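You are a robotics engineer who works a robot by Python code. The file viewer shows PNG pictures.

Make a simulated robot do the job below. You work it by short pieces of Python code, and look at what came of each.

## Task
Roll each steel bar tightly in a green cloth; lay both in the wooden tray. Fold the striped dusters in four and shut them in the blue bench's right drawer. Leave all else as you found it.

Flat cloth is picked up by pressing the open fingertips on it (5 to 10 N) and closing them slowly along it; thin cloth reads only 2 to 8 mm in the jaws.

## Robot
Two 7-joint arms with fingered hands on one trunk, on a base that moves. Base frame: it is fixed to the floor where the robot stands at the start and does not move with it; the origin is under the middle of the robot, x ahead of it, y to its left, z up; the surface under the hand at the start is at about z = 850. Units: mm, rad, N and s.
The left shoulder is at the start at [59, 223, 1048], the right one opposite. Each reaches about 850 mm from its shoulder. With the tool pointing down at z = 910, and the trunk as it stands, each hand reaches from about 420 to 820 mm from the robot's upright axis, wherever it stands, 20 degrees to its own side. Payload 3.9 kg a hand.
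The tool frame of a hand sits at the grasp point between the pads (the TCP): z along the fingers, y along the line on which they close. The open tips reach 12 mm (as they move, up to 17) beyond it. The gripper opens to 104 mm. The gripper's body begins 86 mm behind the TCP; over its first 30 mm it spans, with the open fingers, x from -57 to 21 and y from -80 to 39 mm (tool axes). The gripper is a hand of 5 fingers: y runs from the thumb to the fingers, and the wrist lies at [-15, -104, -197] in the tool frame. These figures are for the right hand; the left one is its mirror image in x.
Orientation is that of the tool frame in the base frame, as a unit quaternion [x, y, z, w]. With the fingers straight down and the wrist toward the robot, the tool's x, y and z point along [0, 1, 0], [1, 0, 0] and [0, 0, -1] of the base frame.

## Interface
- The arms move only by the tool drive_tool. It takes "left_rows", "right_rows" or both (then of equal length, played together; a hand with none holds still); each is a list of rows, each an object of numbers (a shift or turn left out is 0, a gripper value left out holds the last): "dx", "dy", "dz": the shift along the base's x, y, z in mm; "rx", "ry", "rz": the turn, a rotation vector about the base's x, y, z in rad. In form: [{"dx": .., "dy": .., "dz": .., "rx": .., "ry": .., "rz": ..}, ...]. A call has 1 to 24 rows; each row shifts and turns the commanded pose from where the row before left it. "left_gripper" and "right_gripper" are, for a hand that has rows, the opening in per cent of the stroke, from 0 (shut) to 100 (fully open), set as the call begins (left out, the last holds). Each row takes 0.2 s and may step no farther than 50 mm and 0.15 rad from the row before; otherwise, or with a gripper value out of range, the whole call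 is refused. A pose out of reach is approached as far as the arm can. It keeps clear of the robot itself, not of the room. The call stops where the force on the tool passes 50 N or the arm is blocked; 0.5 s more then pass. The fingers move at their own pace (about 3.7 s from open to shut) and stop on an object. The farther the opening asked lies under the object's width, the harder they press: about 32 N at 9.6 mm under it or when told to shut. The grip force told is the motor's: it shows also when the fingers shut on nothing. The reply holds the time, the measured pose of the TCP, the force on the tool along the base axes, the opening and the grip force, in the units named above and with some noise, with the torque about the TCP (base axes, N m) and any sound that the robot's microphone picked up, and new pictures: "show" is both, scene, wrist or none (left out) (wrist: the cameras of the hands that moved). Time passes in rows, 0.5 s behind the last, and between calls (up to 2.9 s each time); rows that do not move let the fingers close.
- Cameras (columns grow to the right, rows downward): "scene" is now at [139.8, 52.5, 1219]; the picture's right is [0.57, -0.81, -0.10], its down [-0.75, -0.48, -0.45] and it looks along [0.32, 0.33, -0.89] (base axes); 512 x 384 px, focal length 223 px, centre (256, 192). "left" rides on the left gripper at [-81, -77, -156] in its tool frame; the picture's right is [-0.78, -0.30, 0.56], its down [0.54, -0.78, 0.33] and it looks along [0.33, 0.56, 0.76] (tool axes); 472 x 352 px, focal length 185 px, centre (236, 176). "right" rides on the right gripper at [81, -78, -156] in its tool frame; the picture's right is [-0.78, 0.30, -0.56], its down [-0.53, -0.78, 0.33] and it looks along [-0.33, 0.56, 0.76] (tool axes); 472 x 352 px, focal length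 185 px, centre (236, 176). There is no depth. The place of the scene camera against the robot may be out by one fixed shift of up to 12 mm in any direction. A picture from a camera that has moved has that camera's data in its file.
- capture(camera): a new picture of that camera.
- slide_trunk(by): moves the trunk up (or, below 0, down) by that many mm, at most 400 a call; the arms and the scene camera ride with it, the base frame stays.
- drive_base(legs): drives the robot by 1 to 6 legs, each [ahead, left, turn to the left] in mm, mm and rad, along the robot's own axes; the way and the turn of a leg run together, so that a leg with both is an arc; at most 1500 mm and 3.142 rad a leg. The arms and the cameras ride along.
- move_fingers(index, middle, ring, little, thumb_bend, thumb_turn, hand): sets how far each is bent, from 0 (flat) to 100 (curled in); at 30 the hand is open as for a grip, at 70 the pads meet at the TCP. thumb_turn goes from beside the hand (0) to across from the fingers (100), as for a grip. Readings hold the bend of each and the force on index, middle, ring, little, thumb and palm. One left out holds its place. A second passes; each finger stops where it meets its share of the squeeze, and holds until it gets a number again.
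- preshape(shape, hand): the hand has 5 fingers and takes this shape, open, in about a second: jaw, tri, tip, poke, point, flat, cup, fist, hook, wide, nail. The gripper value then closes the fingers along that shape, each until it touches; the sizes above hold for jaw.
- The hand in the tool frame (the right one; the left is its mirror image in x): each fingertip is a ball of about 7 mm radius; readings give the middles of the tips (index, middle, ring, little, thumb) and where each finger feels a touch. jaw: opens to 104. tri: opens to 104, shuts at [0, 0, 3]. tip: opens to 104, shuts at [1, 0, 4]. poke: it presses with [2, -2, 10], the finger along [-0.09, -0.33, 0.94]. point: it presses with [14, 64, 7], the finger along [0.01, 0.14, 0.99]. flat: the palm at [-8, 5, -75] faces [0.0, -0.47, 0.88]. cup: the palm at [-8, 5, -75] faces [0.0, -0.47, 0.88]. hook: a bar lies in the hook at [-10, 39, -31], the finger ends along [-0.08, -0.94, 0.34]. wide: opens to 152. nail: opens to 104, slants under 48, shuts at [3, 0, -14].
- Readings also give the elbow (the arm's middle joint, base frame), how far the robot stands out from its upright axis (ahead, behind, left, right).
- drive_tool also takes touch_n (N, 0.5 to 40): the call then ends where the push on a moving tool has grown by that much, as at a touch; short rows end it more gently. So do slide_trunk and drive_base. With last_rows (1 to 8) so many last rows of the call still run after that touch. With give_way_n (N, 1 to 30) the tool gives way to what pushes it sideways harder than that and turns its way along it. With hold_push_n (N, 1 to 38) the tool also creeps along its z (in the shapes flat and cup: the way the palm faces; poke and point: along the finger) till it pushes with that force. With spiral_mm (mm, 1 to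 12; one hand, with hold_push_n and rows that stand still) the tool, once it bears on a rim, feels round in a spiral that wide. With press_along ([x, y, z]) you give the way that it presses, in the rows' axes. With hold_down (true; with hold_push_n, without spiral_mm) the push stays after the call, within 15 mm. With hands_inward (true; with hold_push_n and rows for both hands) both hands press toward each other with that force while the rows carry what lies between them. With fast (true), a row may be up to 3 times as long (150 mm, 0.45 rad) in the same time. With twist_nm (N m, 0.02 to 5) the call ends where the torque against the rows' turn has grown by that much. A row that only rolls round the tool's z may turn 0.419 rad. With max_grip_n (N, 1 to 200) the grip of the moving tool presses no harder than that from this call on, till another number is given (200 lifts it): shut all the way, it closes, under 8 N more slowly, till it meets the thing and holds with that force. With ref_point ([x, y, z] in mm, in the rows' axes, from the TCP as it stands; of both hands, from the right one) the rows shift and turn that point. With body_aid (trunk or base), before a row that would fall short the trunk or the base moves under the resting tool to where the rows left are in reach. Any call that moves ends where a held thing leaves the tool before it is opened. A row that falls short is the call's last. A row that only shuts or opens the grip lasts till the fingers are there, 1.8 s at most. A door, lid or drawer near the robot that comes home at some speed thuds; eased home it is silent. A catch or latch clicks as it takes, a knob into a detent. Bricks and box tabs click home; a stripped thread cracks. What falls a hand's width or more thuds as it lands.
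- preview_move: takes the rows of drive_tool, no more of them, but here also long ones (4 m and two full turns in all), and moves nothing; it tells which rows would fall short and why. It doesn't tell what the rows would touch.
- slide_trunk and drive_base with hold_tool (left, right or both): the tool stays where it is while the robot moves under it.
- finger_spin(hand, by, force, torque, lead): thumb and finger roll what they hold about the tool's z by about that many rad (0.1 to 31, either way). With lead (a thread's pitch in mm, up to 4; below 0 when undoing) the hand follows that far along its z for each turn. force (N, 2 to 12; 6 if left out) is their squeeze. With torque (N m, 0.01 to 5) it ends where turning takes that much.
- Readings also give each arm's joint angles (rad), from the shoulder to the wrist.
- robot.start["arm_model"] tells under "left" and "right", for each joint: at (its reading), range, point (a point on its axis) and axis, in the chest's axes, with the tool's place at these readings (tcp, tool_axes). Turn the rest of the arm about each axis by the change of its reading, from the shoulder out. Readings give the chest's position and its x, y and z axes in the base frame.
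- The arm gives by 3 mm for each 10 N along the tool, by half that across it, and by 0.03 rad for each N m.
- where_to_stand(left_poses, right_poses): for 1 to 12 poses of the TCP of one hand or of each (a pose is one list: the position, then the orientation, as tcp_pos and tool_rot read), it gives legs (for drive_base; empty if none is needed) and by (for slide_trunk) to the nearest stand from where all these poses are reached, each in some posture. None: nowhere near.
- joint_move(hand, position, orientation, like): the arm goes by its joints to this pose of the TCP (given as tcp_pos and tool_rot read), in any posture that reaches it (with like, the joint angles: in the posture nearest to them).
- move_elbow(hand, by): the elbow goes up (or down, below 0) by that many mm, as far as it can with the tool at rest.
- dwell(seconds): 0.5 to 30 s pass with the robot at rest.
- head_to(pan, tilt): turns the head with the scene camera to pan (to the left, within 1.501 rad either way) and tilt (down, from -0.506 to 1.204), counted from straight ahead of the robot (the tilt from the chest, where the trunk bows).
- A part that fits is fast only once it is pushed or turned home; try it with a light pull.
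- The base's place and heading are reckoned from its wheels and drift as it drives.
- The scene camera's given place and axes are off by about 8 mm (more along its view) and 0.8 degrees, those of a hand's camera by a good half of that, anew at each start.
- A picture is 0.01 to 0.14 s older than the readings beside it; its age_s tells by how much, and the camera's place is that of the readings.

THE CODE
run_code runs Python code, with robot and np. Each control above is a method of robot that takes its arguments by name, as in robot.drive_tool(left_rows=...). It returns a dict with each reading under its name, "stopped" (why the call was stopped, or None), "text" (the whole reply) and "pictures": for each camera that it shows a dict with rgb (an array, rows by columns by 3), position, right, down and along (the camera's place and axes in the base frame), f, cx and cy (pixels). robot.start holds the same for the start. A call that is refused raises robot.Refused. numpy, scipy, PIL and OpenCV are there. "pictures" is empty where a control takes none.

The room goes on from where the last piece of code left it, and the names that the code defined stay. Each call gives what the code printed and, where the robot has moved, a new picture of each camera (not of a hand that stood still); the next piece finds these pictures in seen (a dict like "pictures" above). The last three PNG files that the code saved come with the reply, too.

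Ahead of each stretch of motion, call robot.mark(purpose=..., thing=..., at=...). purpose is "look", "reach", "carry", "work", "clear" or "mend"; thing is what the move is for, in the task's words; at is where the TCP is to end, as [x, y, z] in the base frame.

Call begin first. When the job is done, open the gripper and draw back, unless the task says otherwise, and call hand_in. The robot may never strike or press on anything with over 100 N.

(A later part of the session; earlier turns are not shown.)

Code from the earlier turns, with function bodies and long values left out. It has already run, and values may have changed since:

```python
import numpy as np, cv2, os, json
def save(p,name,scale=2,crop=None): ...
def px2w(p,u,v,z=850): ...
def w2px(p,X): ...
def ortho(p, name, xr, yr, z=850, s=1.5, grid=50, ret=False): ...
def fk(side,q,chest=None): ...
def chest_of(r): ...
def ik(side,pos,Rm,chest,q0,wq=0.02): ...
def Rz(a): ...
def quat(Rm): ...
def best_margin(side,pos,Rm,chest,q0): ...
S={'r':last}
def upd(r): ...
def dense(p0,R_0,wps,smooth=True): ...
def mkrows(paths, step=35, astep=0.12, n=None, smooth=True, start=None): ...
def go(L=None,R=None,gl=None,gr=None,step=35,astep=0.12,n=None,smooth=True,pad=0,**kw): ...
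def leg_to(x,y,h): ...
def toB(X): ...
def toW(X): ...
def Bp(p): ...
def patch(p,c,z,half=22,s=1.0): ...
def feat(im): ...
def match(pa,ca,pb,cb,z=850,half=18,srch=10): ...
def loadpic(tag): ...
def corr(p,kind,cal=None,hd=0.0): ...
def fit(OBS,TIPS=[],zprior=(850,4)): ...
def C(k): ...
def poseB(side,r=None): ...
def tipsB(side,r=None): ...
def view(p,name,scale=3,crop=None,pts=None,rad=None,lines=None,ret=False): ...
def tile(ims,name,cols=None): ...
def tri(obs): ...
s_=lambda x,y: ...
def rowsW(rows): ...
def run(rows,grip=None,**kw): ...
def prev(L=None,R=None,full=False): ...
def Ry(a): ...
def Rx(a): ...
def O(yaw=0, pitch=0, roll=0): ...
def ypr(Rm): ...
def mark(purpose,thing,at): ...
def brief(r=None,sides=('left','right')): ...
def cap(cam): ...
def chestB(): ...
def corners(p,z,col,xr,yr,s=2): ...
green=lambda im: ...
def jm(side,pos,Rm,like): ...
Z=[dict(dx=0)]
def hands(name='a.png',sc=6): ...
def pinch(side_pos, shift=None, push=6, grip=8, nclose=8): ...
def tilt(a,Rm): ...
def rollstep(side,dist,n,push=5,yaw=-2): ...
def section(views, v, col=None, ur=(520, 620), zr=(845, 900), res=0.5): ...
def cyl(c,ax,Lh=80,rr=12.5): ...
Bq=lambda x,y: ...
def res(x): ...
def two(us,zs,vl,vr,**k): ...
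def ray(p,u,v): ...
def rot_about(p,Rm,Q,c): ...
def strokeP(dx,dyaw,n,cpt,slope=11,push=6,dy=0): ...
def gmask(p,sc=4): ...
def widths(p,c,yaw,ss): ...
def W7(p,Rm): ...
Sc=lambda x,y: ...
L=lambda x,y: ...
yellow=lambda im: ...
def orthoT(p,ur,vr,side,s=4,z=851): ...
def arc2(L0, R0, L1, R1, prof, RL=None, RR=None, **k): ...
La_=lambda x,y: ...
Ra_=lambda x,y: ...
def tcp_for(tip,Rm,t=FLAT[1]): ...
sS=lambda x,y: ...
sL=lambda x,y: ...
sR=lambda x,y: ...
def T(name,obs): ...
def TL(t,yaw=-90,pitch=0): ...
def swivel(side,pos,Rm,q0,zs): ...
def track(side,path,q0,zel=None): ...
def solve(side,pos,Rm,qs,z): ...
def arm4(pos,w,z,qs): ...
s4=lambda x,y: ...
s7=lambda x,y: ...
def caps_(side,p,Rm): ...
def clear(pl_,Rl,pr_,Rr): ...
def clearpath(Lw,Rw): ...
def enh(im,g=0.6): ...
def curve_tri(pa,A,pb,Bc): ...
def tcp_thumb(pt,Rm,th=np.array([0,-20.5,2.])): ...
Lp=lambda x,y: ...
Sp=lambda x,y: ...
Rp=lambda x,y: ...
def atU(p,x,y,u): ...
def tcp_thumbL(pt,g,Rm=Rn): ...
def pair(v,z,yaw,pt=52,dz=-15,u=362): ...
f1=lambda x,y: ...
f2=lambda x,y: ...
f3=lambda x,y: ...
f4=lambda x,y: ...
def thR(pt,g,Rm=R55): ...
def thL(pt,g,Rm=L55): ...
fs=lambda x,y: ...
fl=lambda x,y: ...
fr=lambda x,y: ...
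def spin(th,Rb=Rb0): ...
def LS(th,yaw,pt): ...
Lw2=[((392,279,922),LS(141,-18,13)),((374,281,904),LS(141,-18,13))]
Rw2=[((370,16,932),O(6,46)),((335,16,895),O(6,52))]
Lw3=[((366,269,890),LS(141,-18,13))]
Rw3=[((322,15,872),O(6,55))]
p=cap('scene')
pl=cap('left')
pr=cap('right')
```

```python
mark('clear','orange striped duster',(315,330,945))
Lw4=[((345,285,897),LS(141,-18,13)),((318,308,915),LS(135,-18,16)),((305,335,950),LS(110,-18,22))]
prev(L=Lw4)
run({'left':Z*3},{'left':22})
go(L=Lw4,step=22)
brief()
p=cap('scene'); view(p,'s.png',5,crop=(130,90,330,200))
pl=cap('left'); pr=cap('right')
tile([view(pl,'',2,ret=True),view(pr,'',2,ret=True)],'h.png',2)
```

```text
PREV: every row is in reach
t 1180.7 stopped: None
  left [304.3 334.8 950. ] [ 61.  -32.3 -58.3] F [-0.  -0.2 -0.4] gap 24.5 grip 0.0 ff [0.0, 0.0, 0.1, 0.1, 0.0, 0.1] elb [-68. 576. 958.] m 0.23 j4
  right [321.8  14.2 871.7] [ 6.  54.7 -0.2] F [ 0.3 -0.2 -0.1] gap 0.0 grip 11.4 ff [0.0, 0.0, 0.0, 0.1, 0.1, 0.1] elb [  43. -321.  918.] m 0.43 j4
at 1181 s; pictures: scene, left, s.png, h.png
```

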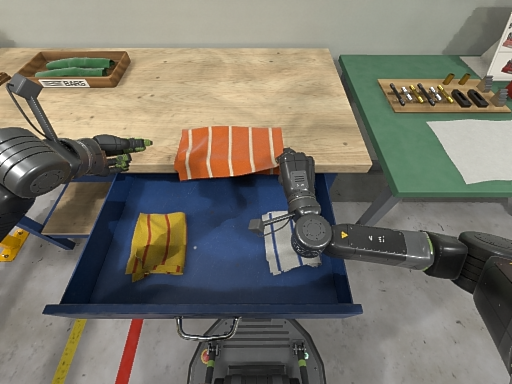

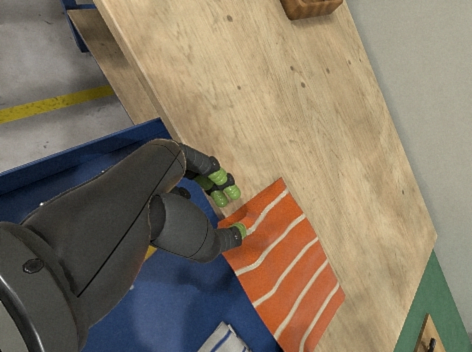

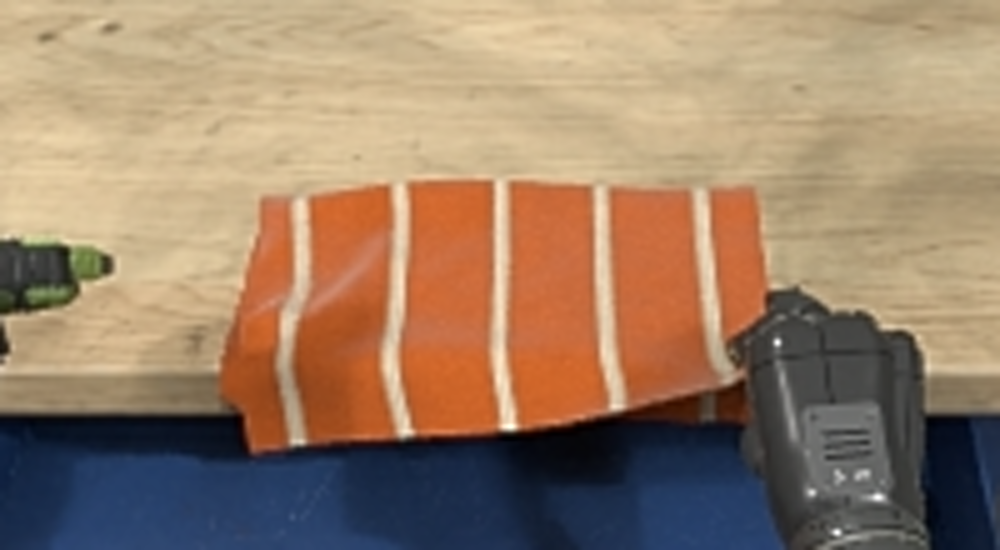

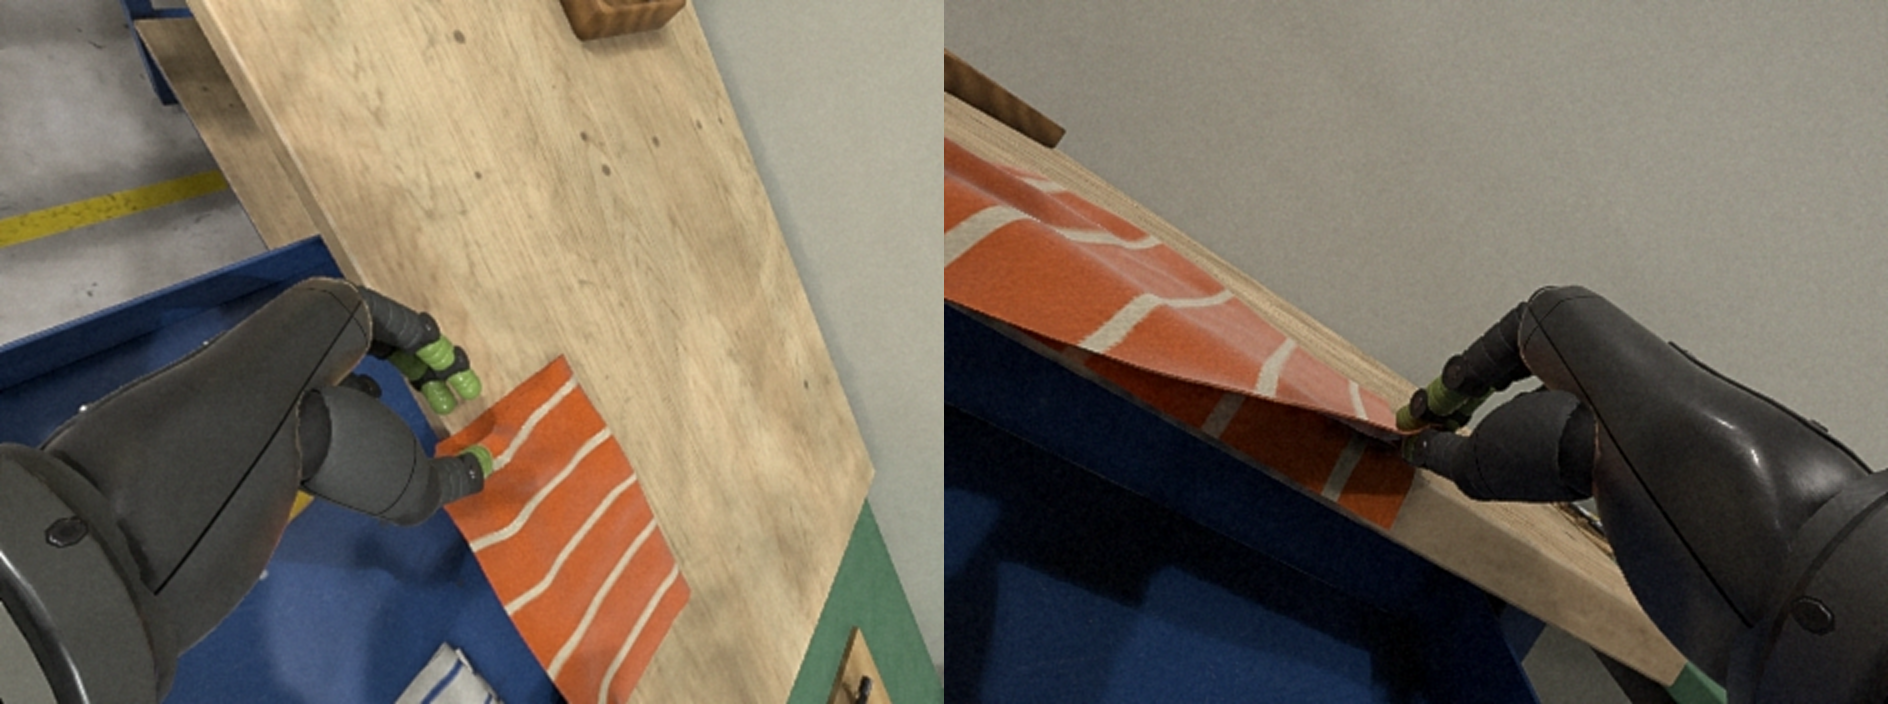

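```python
def sc(x,y): return (130+x/5,90+y/5)
for nm,xy in [('LL corner top',(250,455)),('s1',(297,445)),('s2',(403,437)),('s3',(508,430)),('s4',(617,410))]:
    print(nm,atU(p,*sc(*xy),318).round(),atU(p,*sc(*xy),305).round())
print('s5 top',px2w(p,*sc(728,378),868).round(),' s5 lower',atU(p,*sc(708,420),323).round())
print('fold',[px2w(p,*sc(x,y),856).round() for x,y in [(262,198),(301,197),(400,184),(501,180),(601,186),(701,188),(754,187)]])
print(T('s4top',[(p,sc(617,410)),(pr,((1265-944)/2,395/2))]))
print(T('s3top',[(p,sc(508,430)),(pr,((1090-944)/2,350/2))]))
print('lower s4',atU(pr,(1210-944)/2,433/2,323).round(),'s3',atU(pr,(1068-944)/2,357/2,323).round())
```

```text
LL corner top [318. 299. 791.] [305. 292. 809.]
s1 [318. 270. 801.] [305. 263. 818.]
s2 [318. 208. 808.] [305. 204. 825.]
s3 [318. 148. 815.] [305. 146. 832.]
s4 [318.  87. 833.] [305.  87. 849.]
s5 top [311.  29. 868.]  s5 lower [323.  36. 818.]
fold [array([462., 301., 856.]), array([463., 278., 856.]), array([475., 219., 856.]), array([479., 158., 856.]), array([473.,  97., 856.]), array([472.,  36., 856.]), array([472.,   4., 856.])]
s4top [301.4  86.3 853.4] [[0.1, -0.0], [-0.3, -0.2]]
[301.35821331  86.32327233 853.38264719]
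s3top [301.8 145.9 835.3] [[-0.2, 0.1], [1.0, 0.2]]
[301.77448901 145.86102322 835.30417253]
lower s4 [323.  97. 820.] s3 [323. 160. 819.]
at 1181 s; pictures: none, as the robot has not moved
```

```python
T('s5low',[(p,sc(708,420)),(pr,((1327-944)/2,498/2))])
T('corner low',[(p,(280.3,174.3)),(pr,((1390-944)/2,529/2))])
view(pr,'a.png',5,crop=(60,150,260,290))
LF=O(-78,0.3)
Lw5=[((345,320,975),LS(70,-25,18)),((400,270,975),LS(30,-45,10)),((445,200,940),O(-68,3)),((456,158,900),LF)]
prev(L=Lw5)
```

```text
s5low [320.9  35.7 819.9] [[0.1, 0.1], [-0.3, -0.3]]
corner low [309.6   9.2 828.6] [[1.5, 1.0], [-3.0, -4.7]]
PREV: every row is in reach
at 1181 s; pictures: scene, a.png
```

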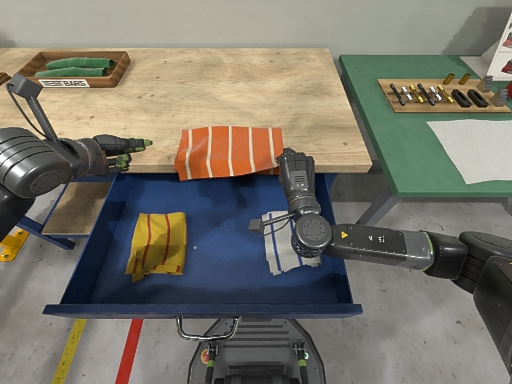

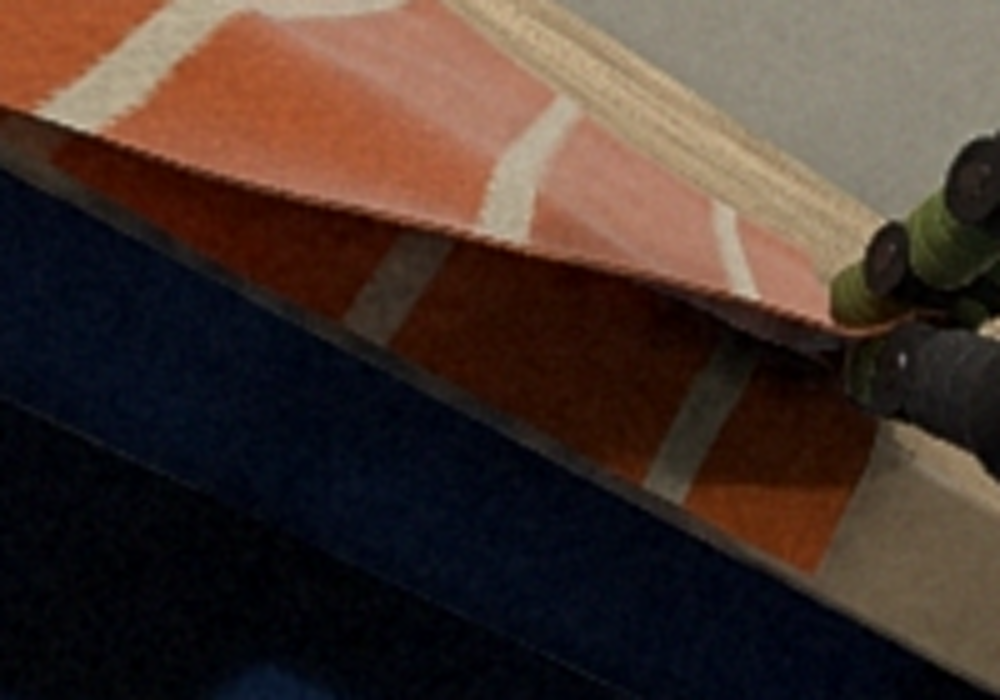

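```python
mark('clear','orange striped duster',(275,40,875))
Rw4=[((318,21,869),O(6,55)),((300,20,868),O(6,55)),((280,24,870),O(8,55)),((262,50,875),O(10,55))]
prev(R=Rw4)
go(R=Rw4[:1],gr=22,n=2,pad=2)
go(R=Rw4[1:],step=14)
brief()
p=cap('scene'); view(p,'s.png',5,crop=(130,90,330,200))
pr=cap('right'); view(pr,'a.png',2)
```

```text
PREV: every row is in reach
t 1184.6 stopped: None
  left [304.6 334.9 950. ] [ 60.9 -32.4 -58.4] F [ 0.  -0.3 -0.2] gap 24.5 grip 0.0 ff [0.0, 0.0, 0.0, 0.1, 0.0, 0.0] elb [-67. 576. 957.] m 0.23 j4
  right [262.2  50.1 874.4] [10.2 55.1 -0. ] F [ 0.2 -0.2 -0.3] gap 24.5 grip 0.1 ff [0.1, 0.0, 0.0, 0.0, 0.0, 0.0] elb [  37. -308.  900.] m 0.31 j4
at 1185 s; pictures: scene, right, s.png, a.png
```

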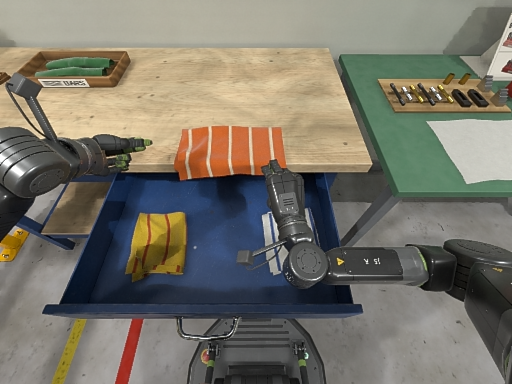

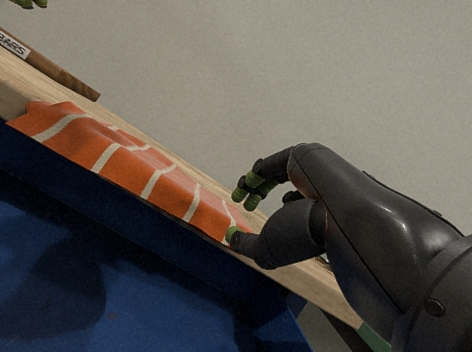

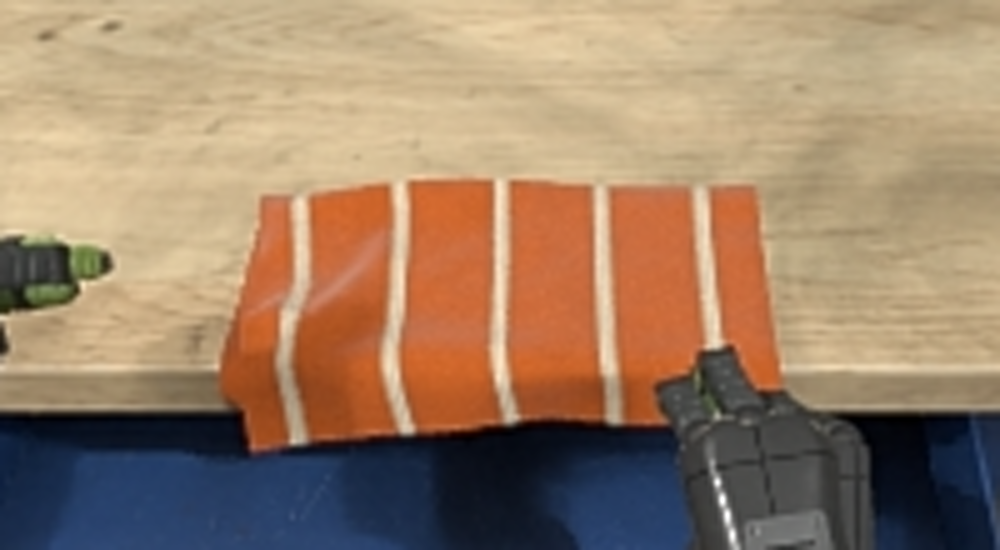

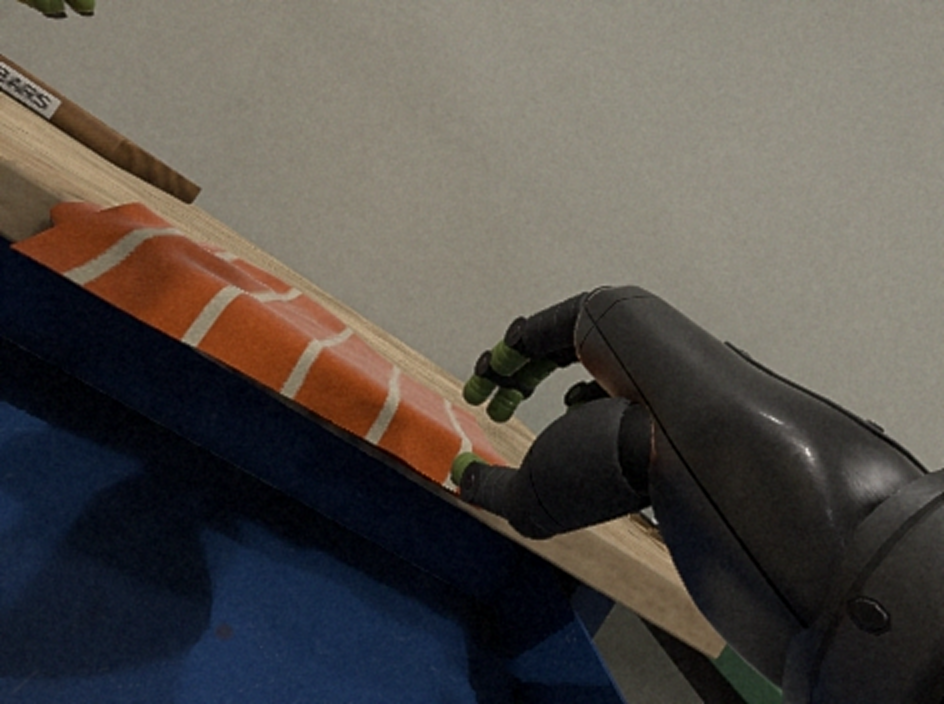

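```python
LF=O(-72,0.3)
Lw5=[((345,320,975),LS(70,-25,18)),((400,270,975),LS(30,-45,10)),((445,195,935),O(-66,3)),((460,153,885),LF),((460,152,865),LF)]
prev(L=Lw5)
sh=np.array(toB(S['r']['chest position'])) if 'chest position' in S['r'] else None
print([k for k in S['r'].keys()])
def wr(side,pos,Rm): return np.array(pos,float)+Rm@np.array([15 if side=='left' else -15,-104,-197])
ch=chestB()
for side in ('left','right'):
    _,_,pts,_=fk(side,np.array(S['r'][side+'_joint angles']),ch); print(side,'shoulder',pts[1].round())
shL=fk('left',np.array(S['r']['left_joint angles']),ch)[2][1]; shR=fk('right',np.array(S['r']['right_joint angles']),ch)[2][1]
for pos,Rm in [((460,152,860),LF),((473,152,865),O(-72,0,4)),((473,70,1005),O(-72,0,12)),((473,70,1005),O(-72,10,14)),((473,70,1005),O(-65,15,14)),((473,290,869),O(-72,0,4))]:
    print(pos,np.linalg.norm(wr('left',pos,Rm)-shL).round())
```

```text
PREV: every row is in reach
['stopped', 'text', 't', 'left_tcp_pos', 'left_tool_rot', 'left_wrist_force', 'left_torque', 'left_finger_gap', 'left_grip_force', 'left_shape', 'left_bend', 'left_finger forces', 'left_fingertips', 'left_joint angles', 'left_elbow', 'right_tcp_pos', 'right_tool_rot', 'right_wrist_force', 'right_torque', 'right_finger_gap', 'right_grip_force', 'right_shape', 'right_bend', 'right_finger forces', 'right_fingertips', 'right_joint angles', 'right_elbow', "right joints allow a turn about the tool's z of", 'trunk travel left (down, up)', 'robot x, y, heading', 'stands out', 'chest position', 'chest axes', 'head pan, tilt', 'pictures']
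left shoulder [-155.  299. 1114.]
right shoulder [-154. -147. 1113.]
(460, 152, 860) 601.0
(473, 152, 865) 601.0
(473, 70, 1005) 594.0
(473, 70, 1005) 569.0
(473, 70, 1005) 548.0
(473, 290, 869) 606.0
at 1185 s; pictures: scene
```

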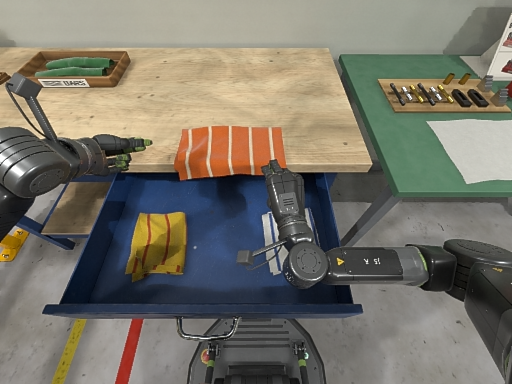

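```python
LF=O(-70,0.3)
RN=O(15,55)
Lw5=[((345,320,975),LS(70,-25,18)),((400,270,975),LS(30,-45,10)),((445,195,935),O(-66,3)),((459,154,885),LF),((460,152,867),LF)]
pre=thR((283,146,826),48,RN); print(pre)
a=poseB('right',S['r'])[0]
Rw5=[(a+(pre-a)*f,O(10+5*f,55)) for f in (0.2,0.45,0.7,0.9,1.0)]
prev(L=Lw5,R=Rw5); clearpath(Lw5,Rw5)
```

```text
[298.47391695 150.14622355 853.23723049]
PREV: every row is in reach
clear [(np.float64(223.4), 6, 4), (np.float64(185.9), 6, 4), (np.float64(149.3), 5, 5), (np.float64(107.7), 0, 4), (np.float64(89.7), 0, 4)]
at 1185 s; pictures: scene
```

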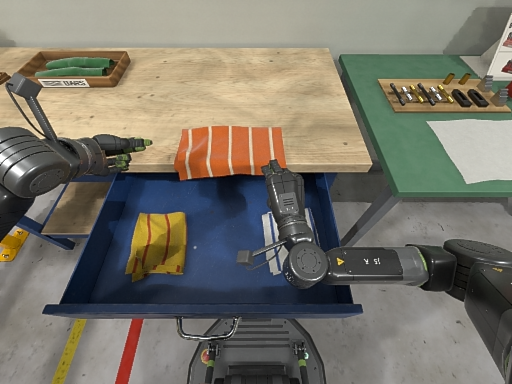

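```python
mark('reach','orange striped duster',(460,152,867))
go(L=Lw5,R=Rw5,gl=44,gr=46,step=30)
brief()
print(tipsB('left').round()); print(tipsB('right').round())
p=cap('scene'); view(p,'s.png',5,crop=(130,90,330,200))
pl=cap('left'); pr=cap('right')
tile([view(pl,'',2,ret=True),view(pr,'',2,ret=True)],'h.png',2)
```

```text
t 1190.6 stopped: None
  left [460.5 151.8 866.7] [-70.    0.2  -0.1] F [-0.3 -0.9 -0.1] gap 45.6 grip 0.1 ff [0.0, 0.0, 0.1, 0.0, 0.0, 0.0] elb [ 156.  360. 1022.] m 0.63 j2
  right [299.3 150.5 853.4] [14.6 54.7  0.3] F [-0.1 -0.2 -0.1] gap 47.3 grip 0.0 ff [0.1, 0.0, 0.0, 0.0, 0.0, 0.0] elb [  70. -223.  884.] m 0.62 j4
[[462. 120. 863.]
 [480. 127. 863.]
 [481. 167. 923.]
 [491. 172. 929.]
 [450. 181. 864.]]
[[317. 164. 877.]
 [322. 147. 877.]
 [259. 113. 879.]
 [256. 101. 883.]
 [285. 147. 826.]]
at 1191 s; pictures: scene, right, left, s.png, h.png
```

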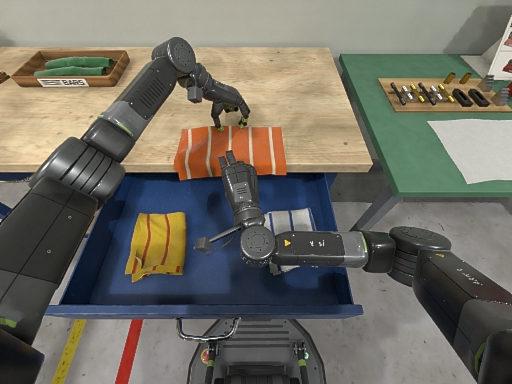

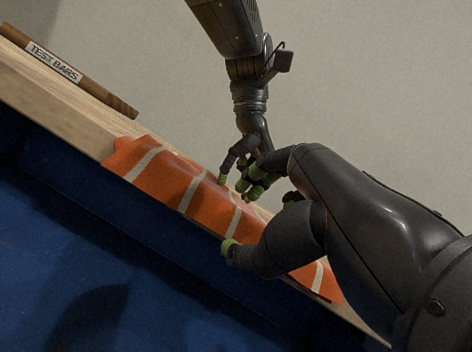

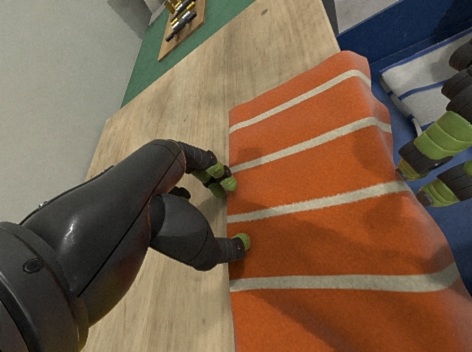

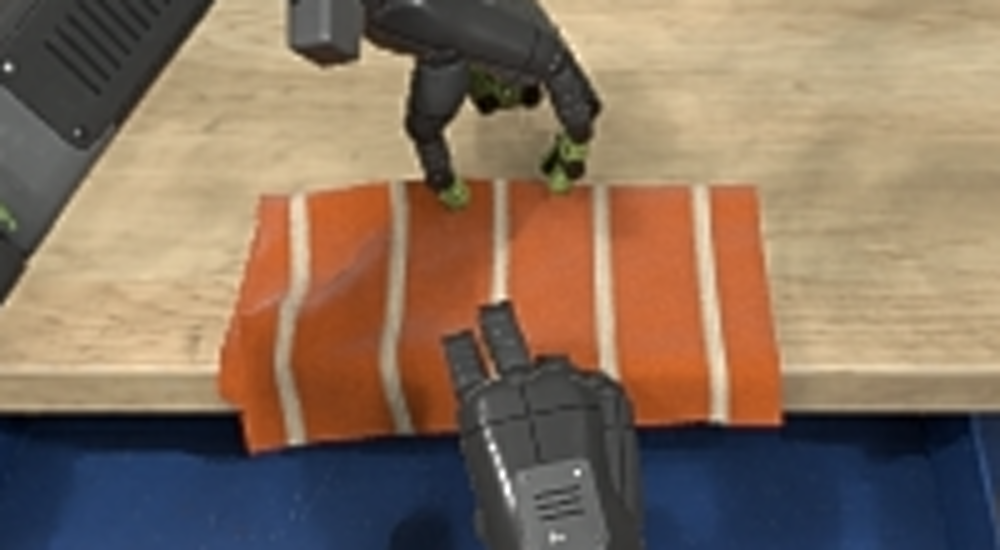

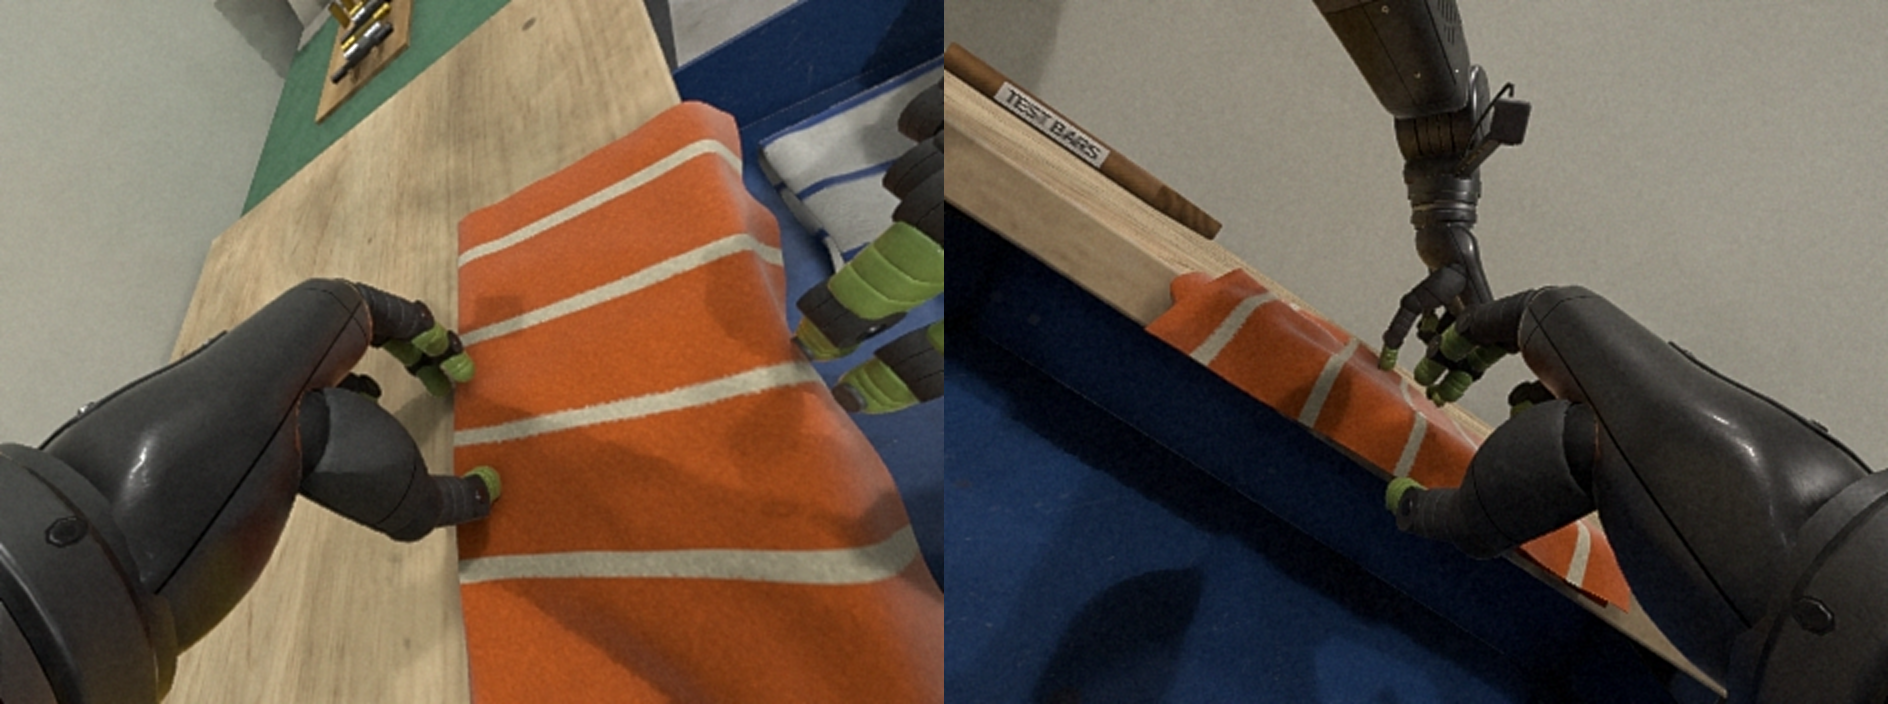

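```python
LF=O(-75,0.3)
mark('reach','orange striped duster',(453,152,860))
go(L=[((453,152,865),LF)],n=2)
pinch({'left':(0,0)},push=8.5,grip=11)
p=cap('scene'); view(p,'s.png',5,crop=(130,90,330,200))
pl=cap('left'); pr=cap('right')
tile([view(pl,'',4,crop=(150,130,386,306),ret=True),view(pr,'',4,crop=(80,110,316,286),ret=True)],'h.png',2)
```

```text
t 1196.5 stopped: None
  left [453.1 151.1 862.7] [-74.8   0.3   0.2] F [0.9 0.  8.2] gap 0.0 grip 11.2 ff [0.1, 0.1, 0.0, 0.1, 0.0, 0.0] elb [ 156.  358. 1020.] m 0.62 j2
  tips left [[-7.5, -1.1, 3.2], [7.1, -1.4, 4.2], [24.9, -4.6, -65.4], [35.8, -4.7, -71.0], [1.1, -15.9, 3.6]]
at 1197 s; pictures: scene, left, s.png, h.png
```

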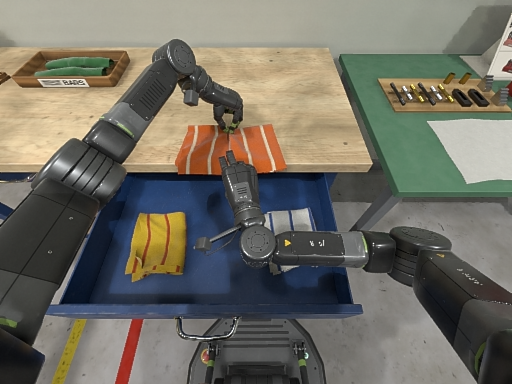

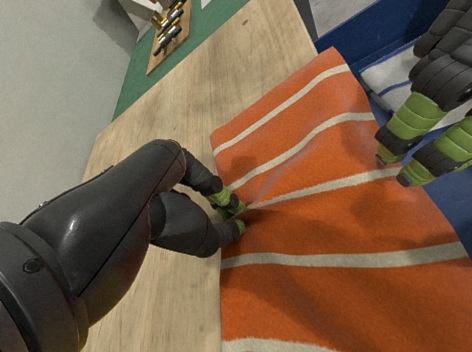

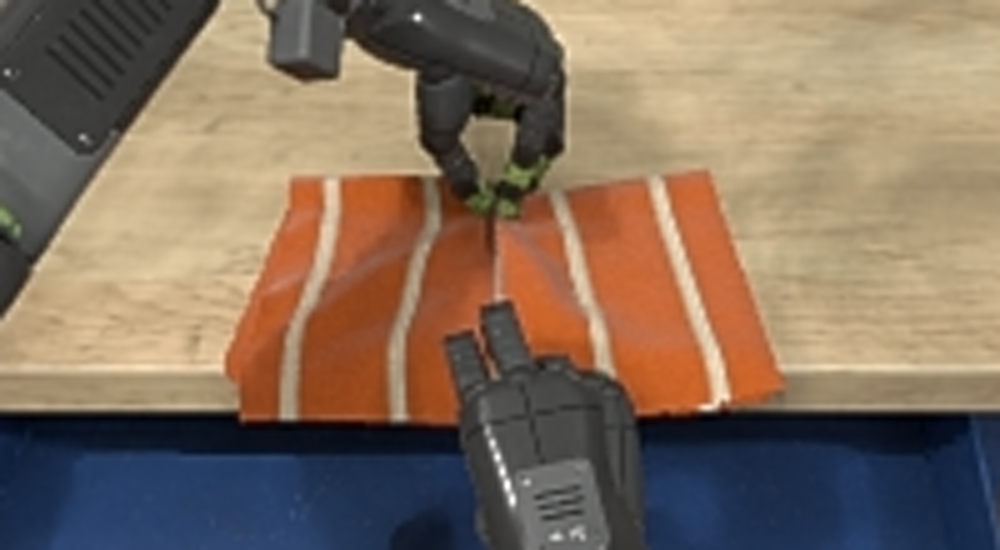

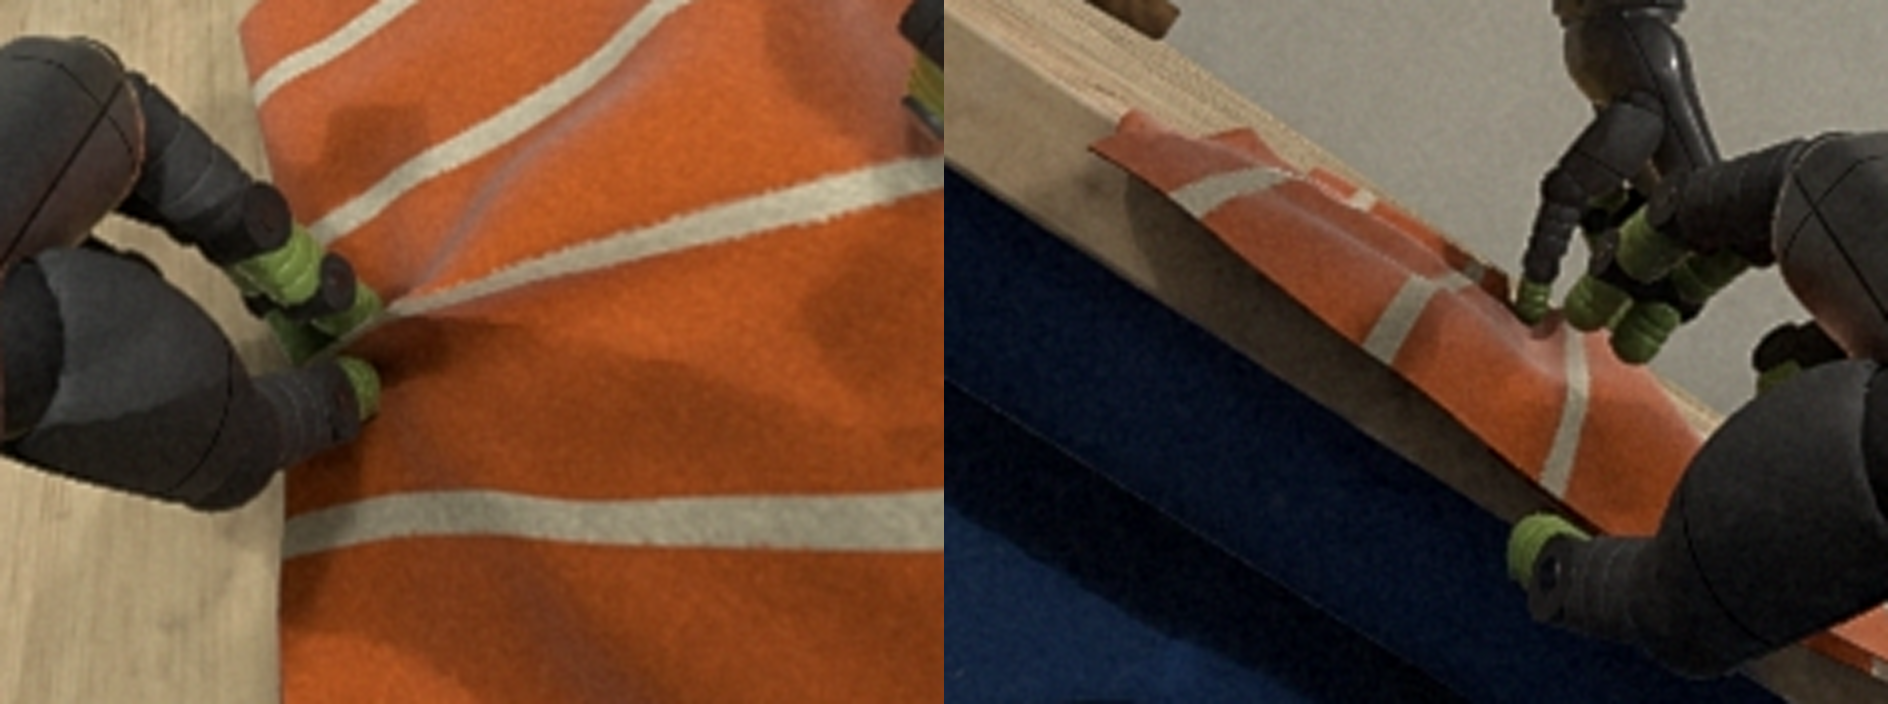

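```python
view(pr,'a.png',7,crop=(160,160,310,280))
def rc(x,y): return (80+(x-944)/4,110+y/4)
T('s2',[(p,sc(398,423)),(pr,rc(1380,357))])
T('s1',[(p,sc(289,420)),(pr,rc(1187,205))])
for u in (295,300,305,310): print(u,atU(pr,*rc(1552,492),u).round())
view(pl,'b.png',4,crop=(300,30,472,352))
```

```text
s2 [302.4 201.7 839.4] [[0.5, 0.1], [-0.9, -1.0]]
s1 [300.3 259.4 845. ] [[0.0, -0.0], [-0.1, -0.0]]
295 [295. 146. 836.]
300 [300. 145. 835.]
305 [305. 144. 833.]
310 [310. 143. 832.]
at 1197 s; pictures: a.png, b.png
```

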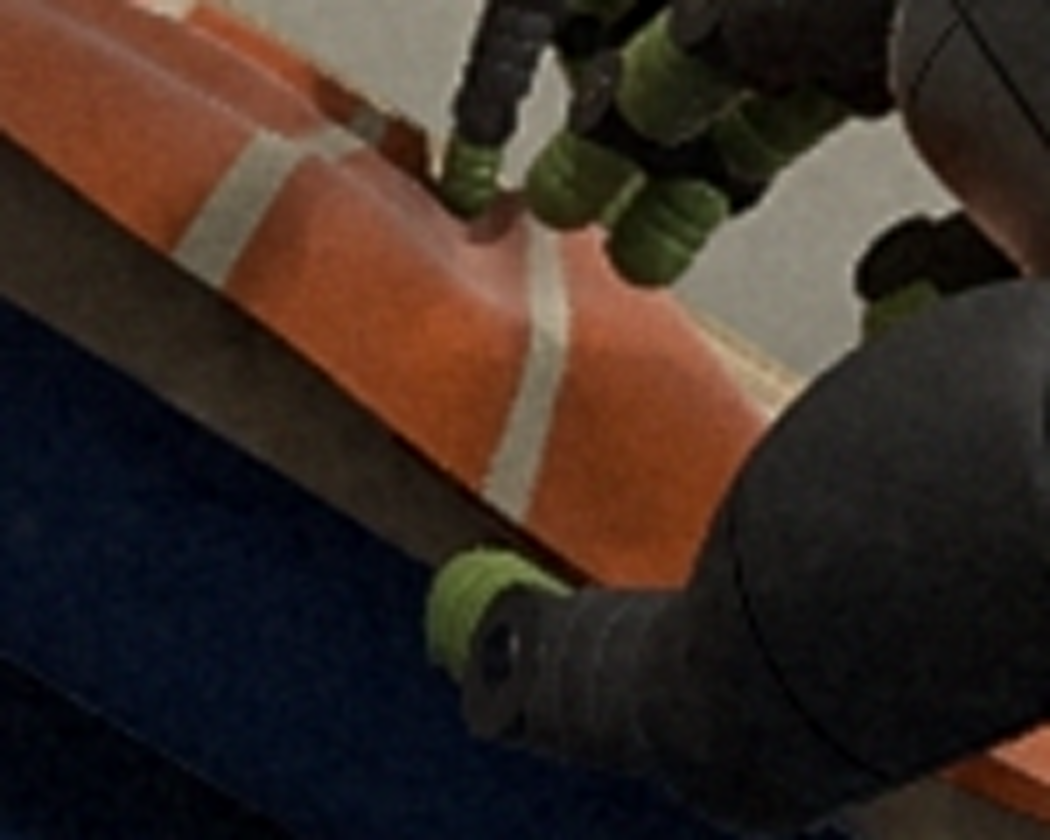

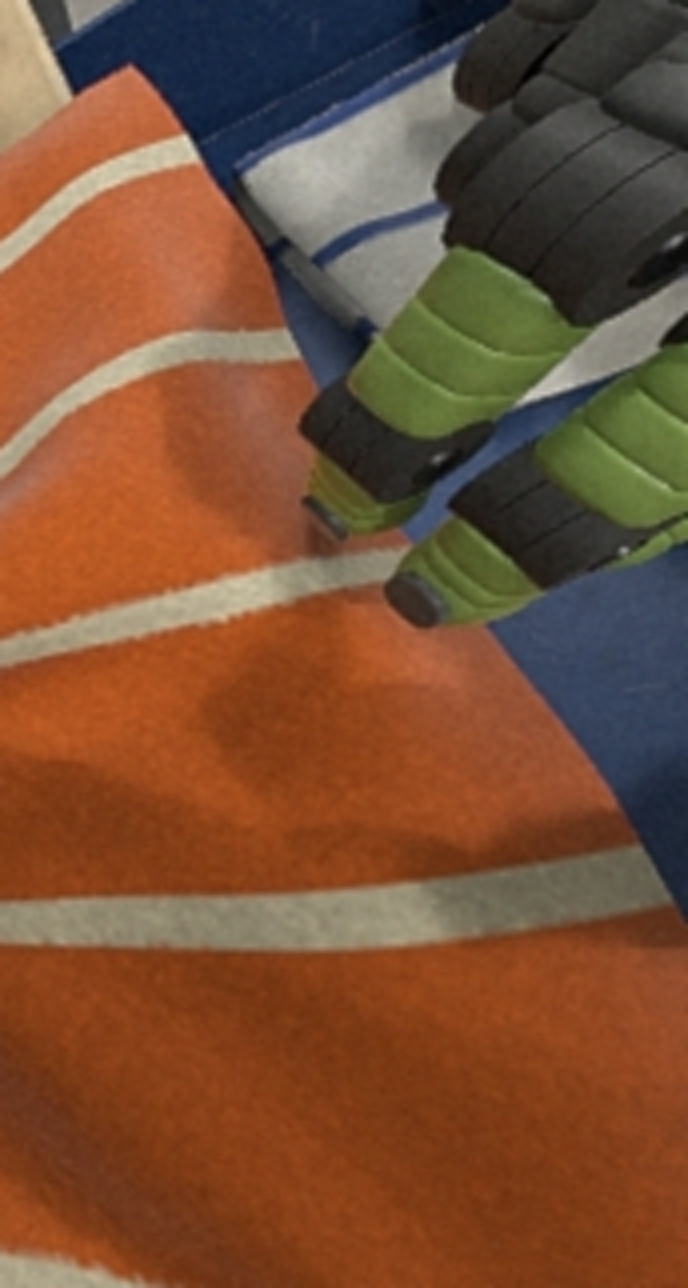

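```python
mark('reach','orange striped duster',thR((305,151,815),47,RN))
Lw6=[((460,149,870),O(-76,0.3,2))]
Rw6=[(thR((296,151,812),47,RN),RN)]
prev(L=Lw6,R=Rw6)
go(L=Lw6,R=Rw6,n=4)
brief()
pl=cap('left'); pr=cap('right')
view(pr,'a.png',6,crop=(110,120,310,280))
view(pl,'b.png',2)
```

```text
PREV: every row is in reach
t 1198.0 stopped: None
  left [459.5 150.  865.2] [-76.1   0.6   1.7] F [ 0.5 -0.6  0.2] gap 0.0 grip 11.4 ff [0.1, 0.1, 0.0, 0.0, 0.0, 0.0] elb [ 157.  355. 1024.] m 0.61 j2
  right [311.4 154.9 839. ] [15.3 55.2  0.1] F [ 0.3 -0.1 -0.1] gap 47.3 grip 0.0 ff [0.0, 0.0, 0.1, 0.0, 0.0, 0.0] elb [  72. -220.  886.] m 0.69 j2
at 1198 s; pictures: scene, right, left, a.png, b.png
```

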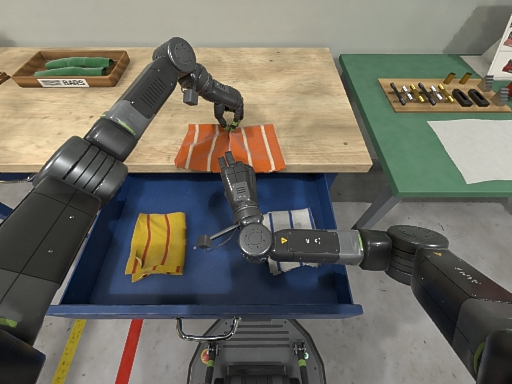

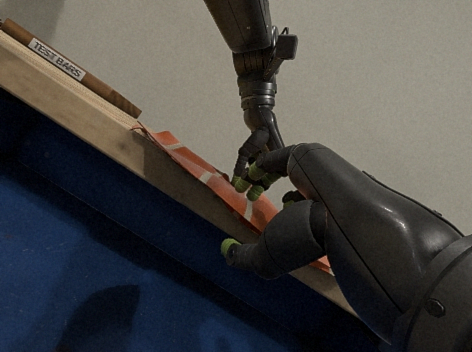

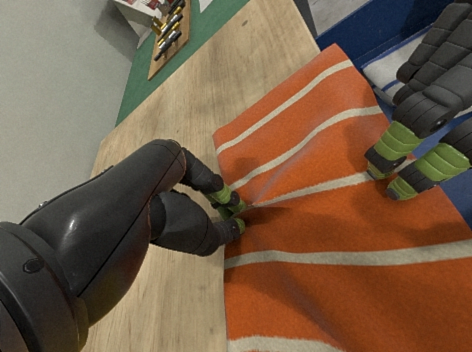

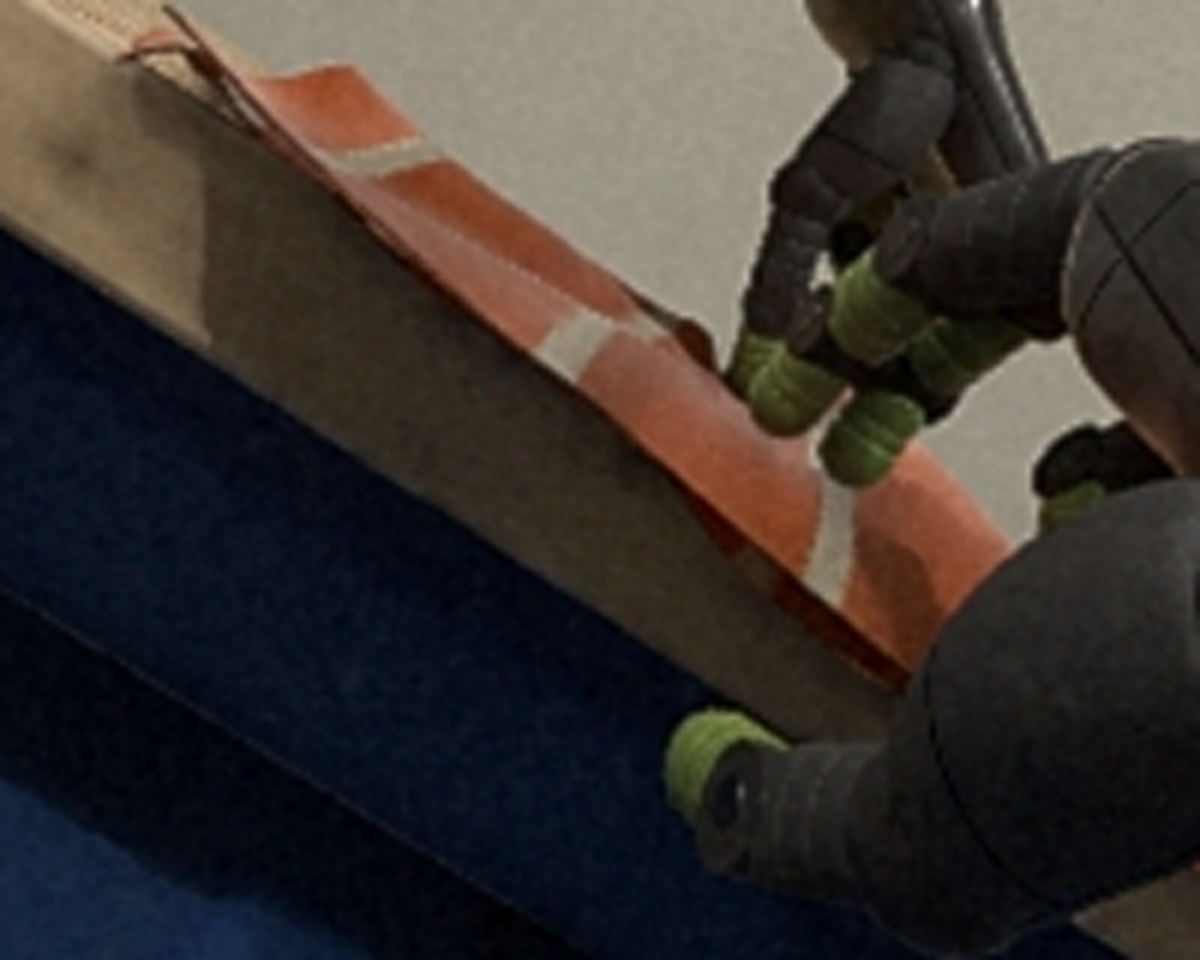

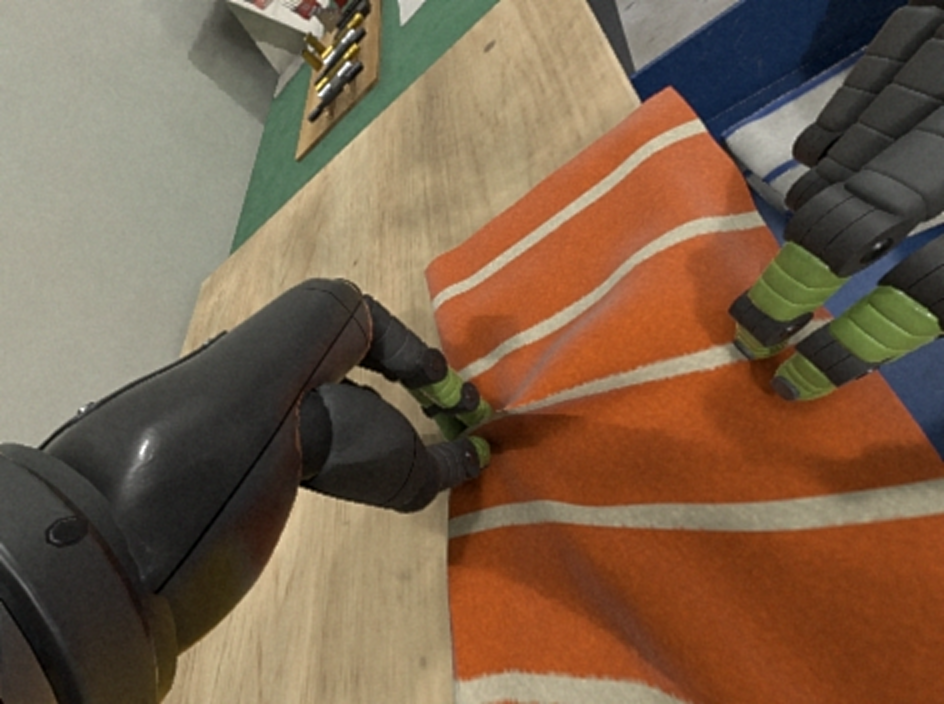

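```python
for u in (305,312): print(atU(pr,110+752/6,120+578/6,u).round(),atU(pr,110+822/6,120+597/6,u).round())
pts=[(312,151,823),(316.5,151,836),(317,151,850),(321,151,860)]
Rw7=[(thR(q,47,RN),RN) for q in pts]
prev(R=Rw7)
mark('reach','orange striped duster',Rw7[-1][0])
go(R=Rw7,step=7,smooth=False)
brief(sides=['right']); print(tipsB('right').round())
pl=cap('left'); pr=cap('right')
view(pr,'a.png',6,crop=(110,120,310,280))
view(pl,'b.png',2)
```

```text
[305. 158. 837.] [305. 147. 841.]
[312. 157. 836.] [312. 145. 840.]
PREV: every row is in reach
t 1200.1 stopped: None
  right [336.2 155.4 886.5] [15.  54.9 -0.1] F [ 0.2 -0.2 -0.4] gap 47.3 grip 0.2 ff [0.0, 0.1, 0.0, 0.0, 0.0, 0.1] elb [  92. -218.  906.] m 0.66 j4
[[354. 169. 910.]
 [359. 152. 910.]
 [296. 118. 912.]
 [293. 105. 916.]
 [321. 151. 858.]]
at 1200 s; pictures: scene, right, a.png, b.png
```

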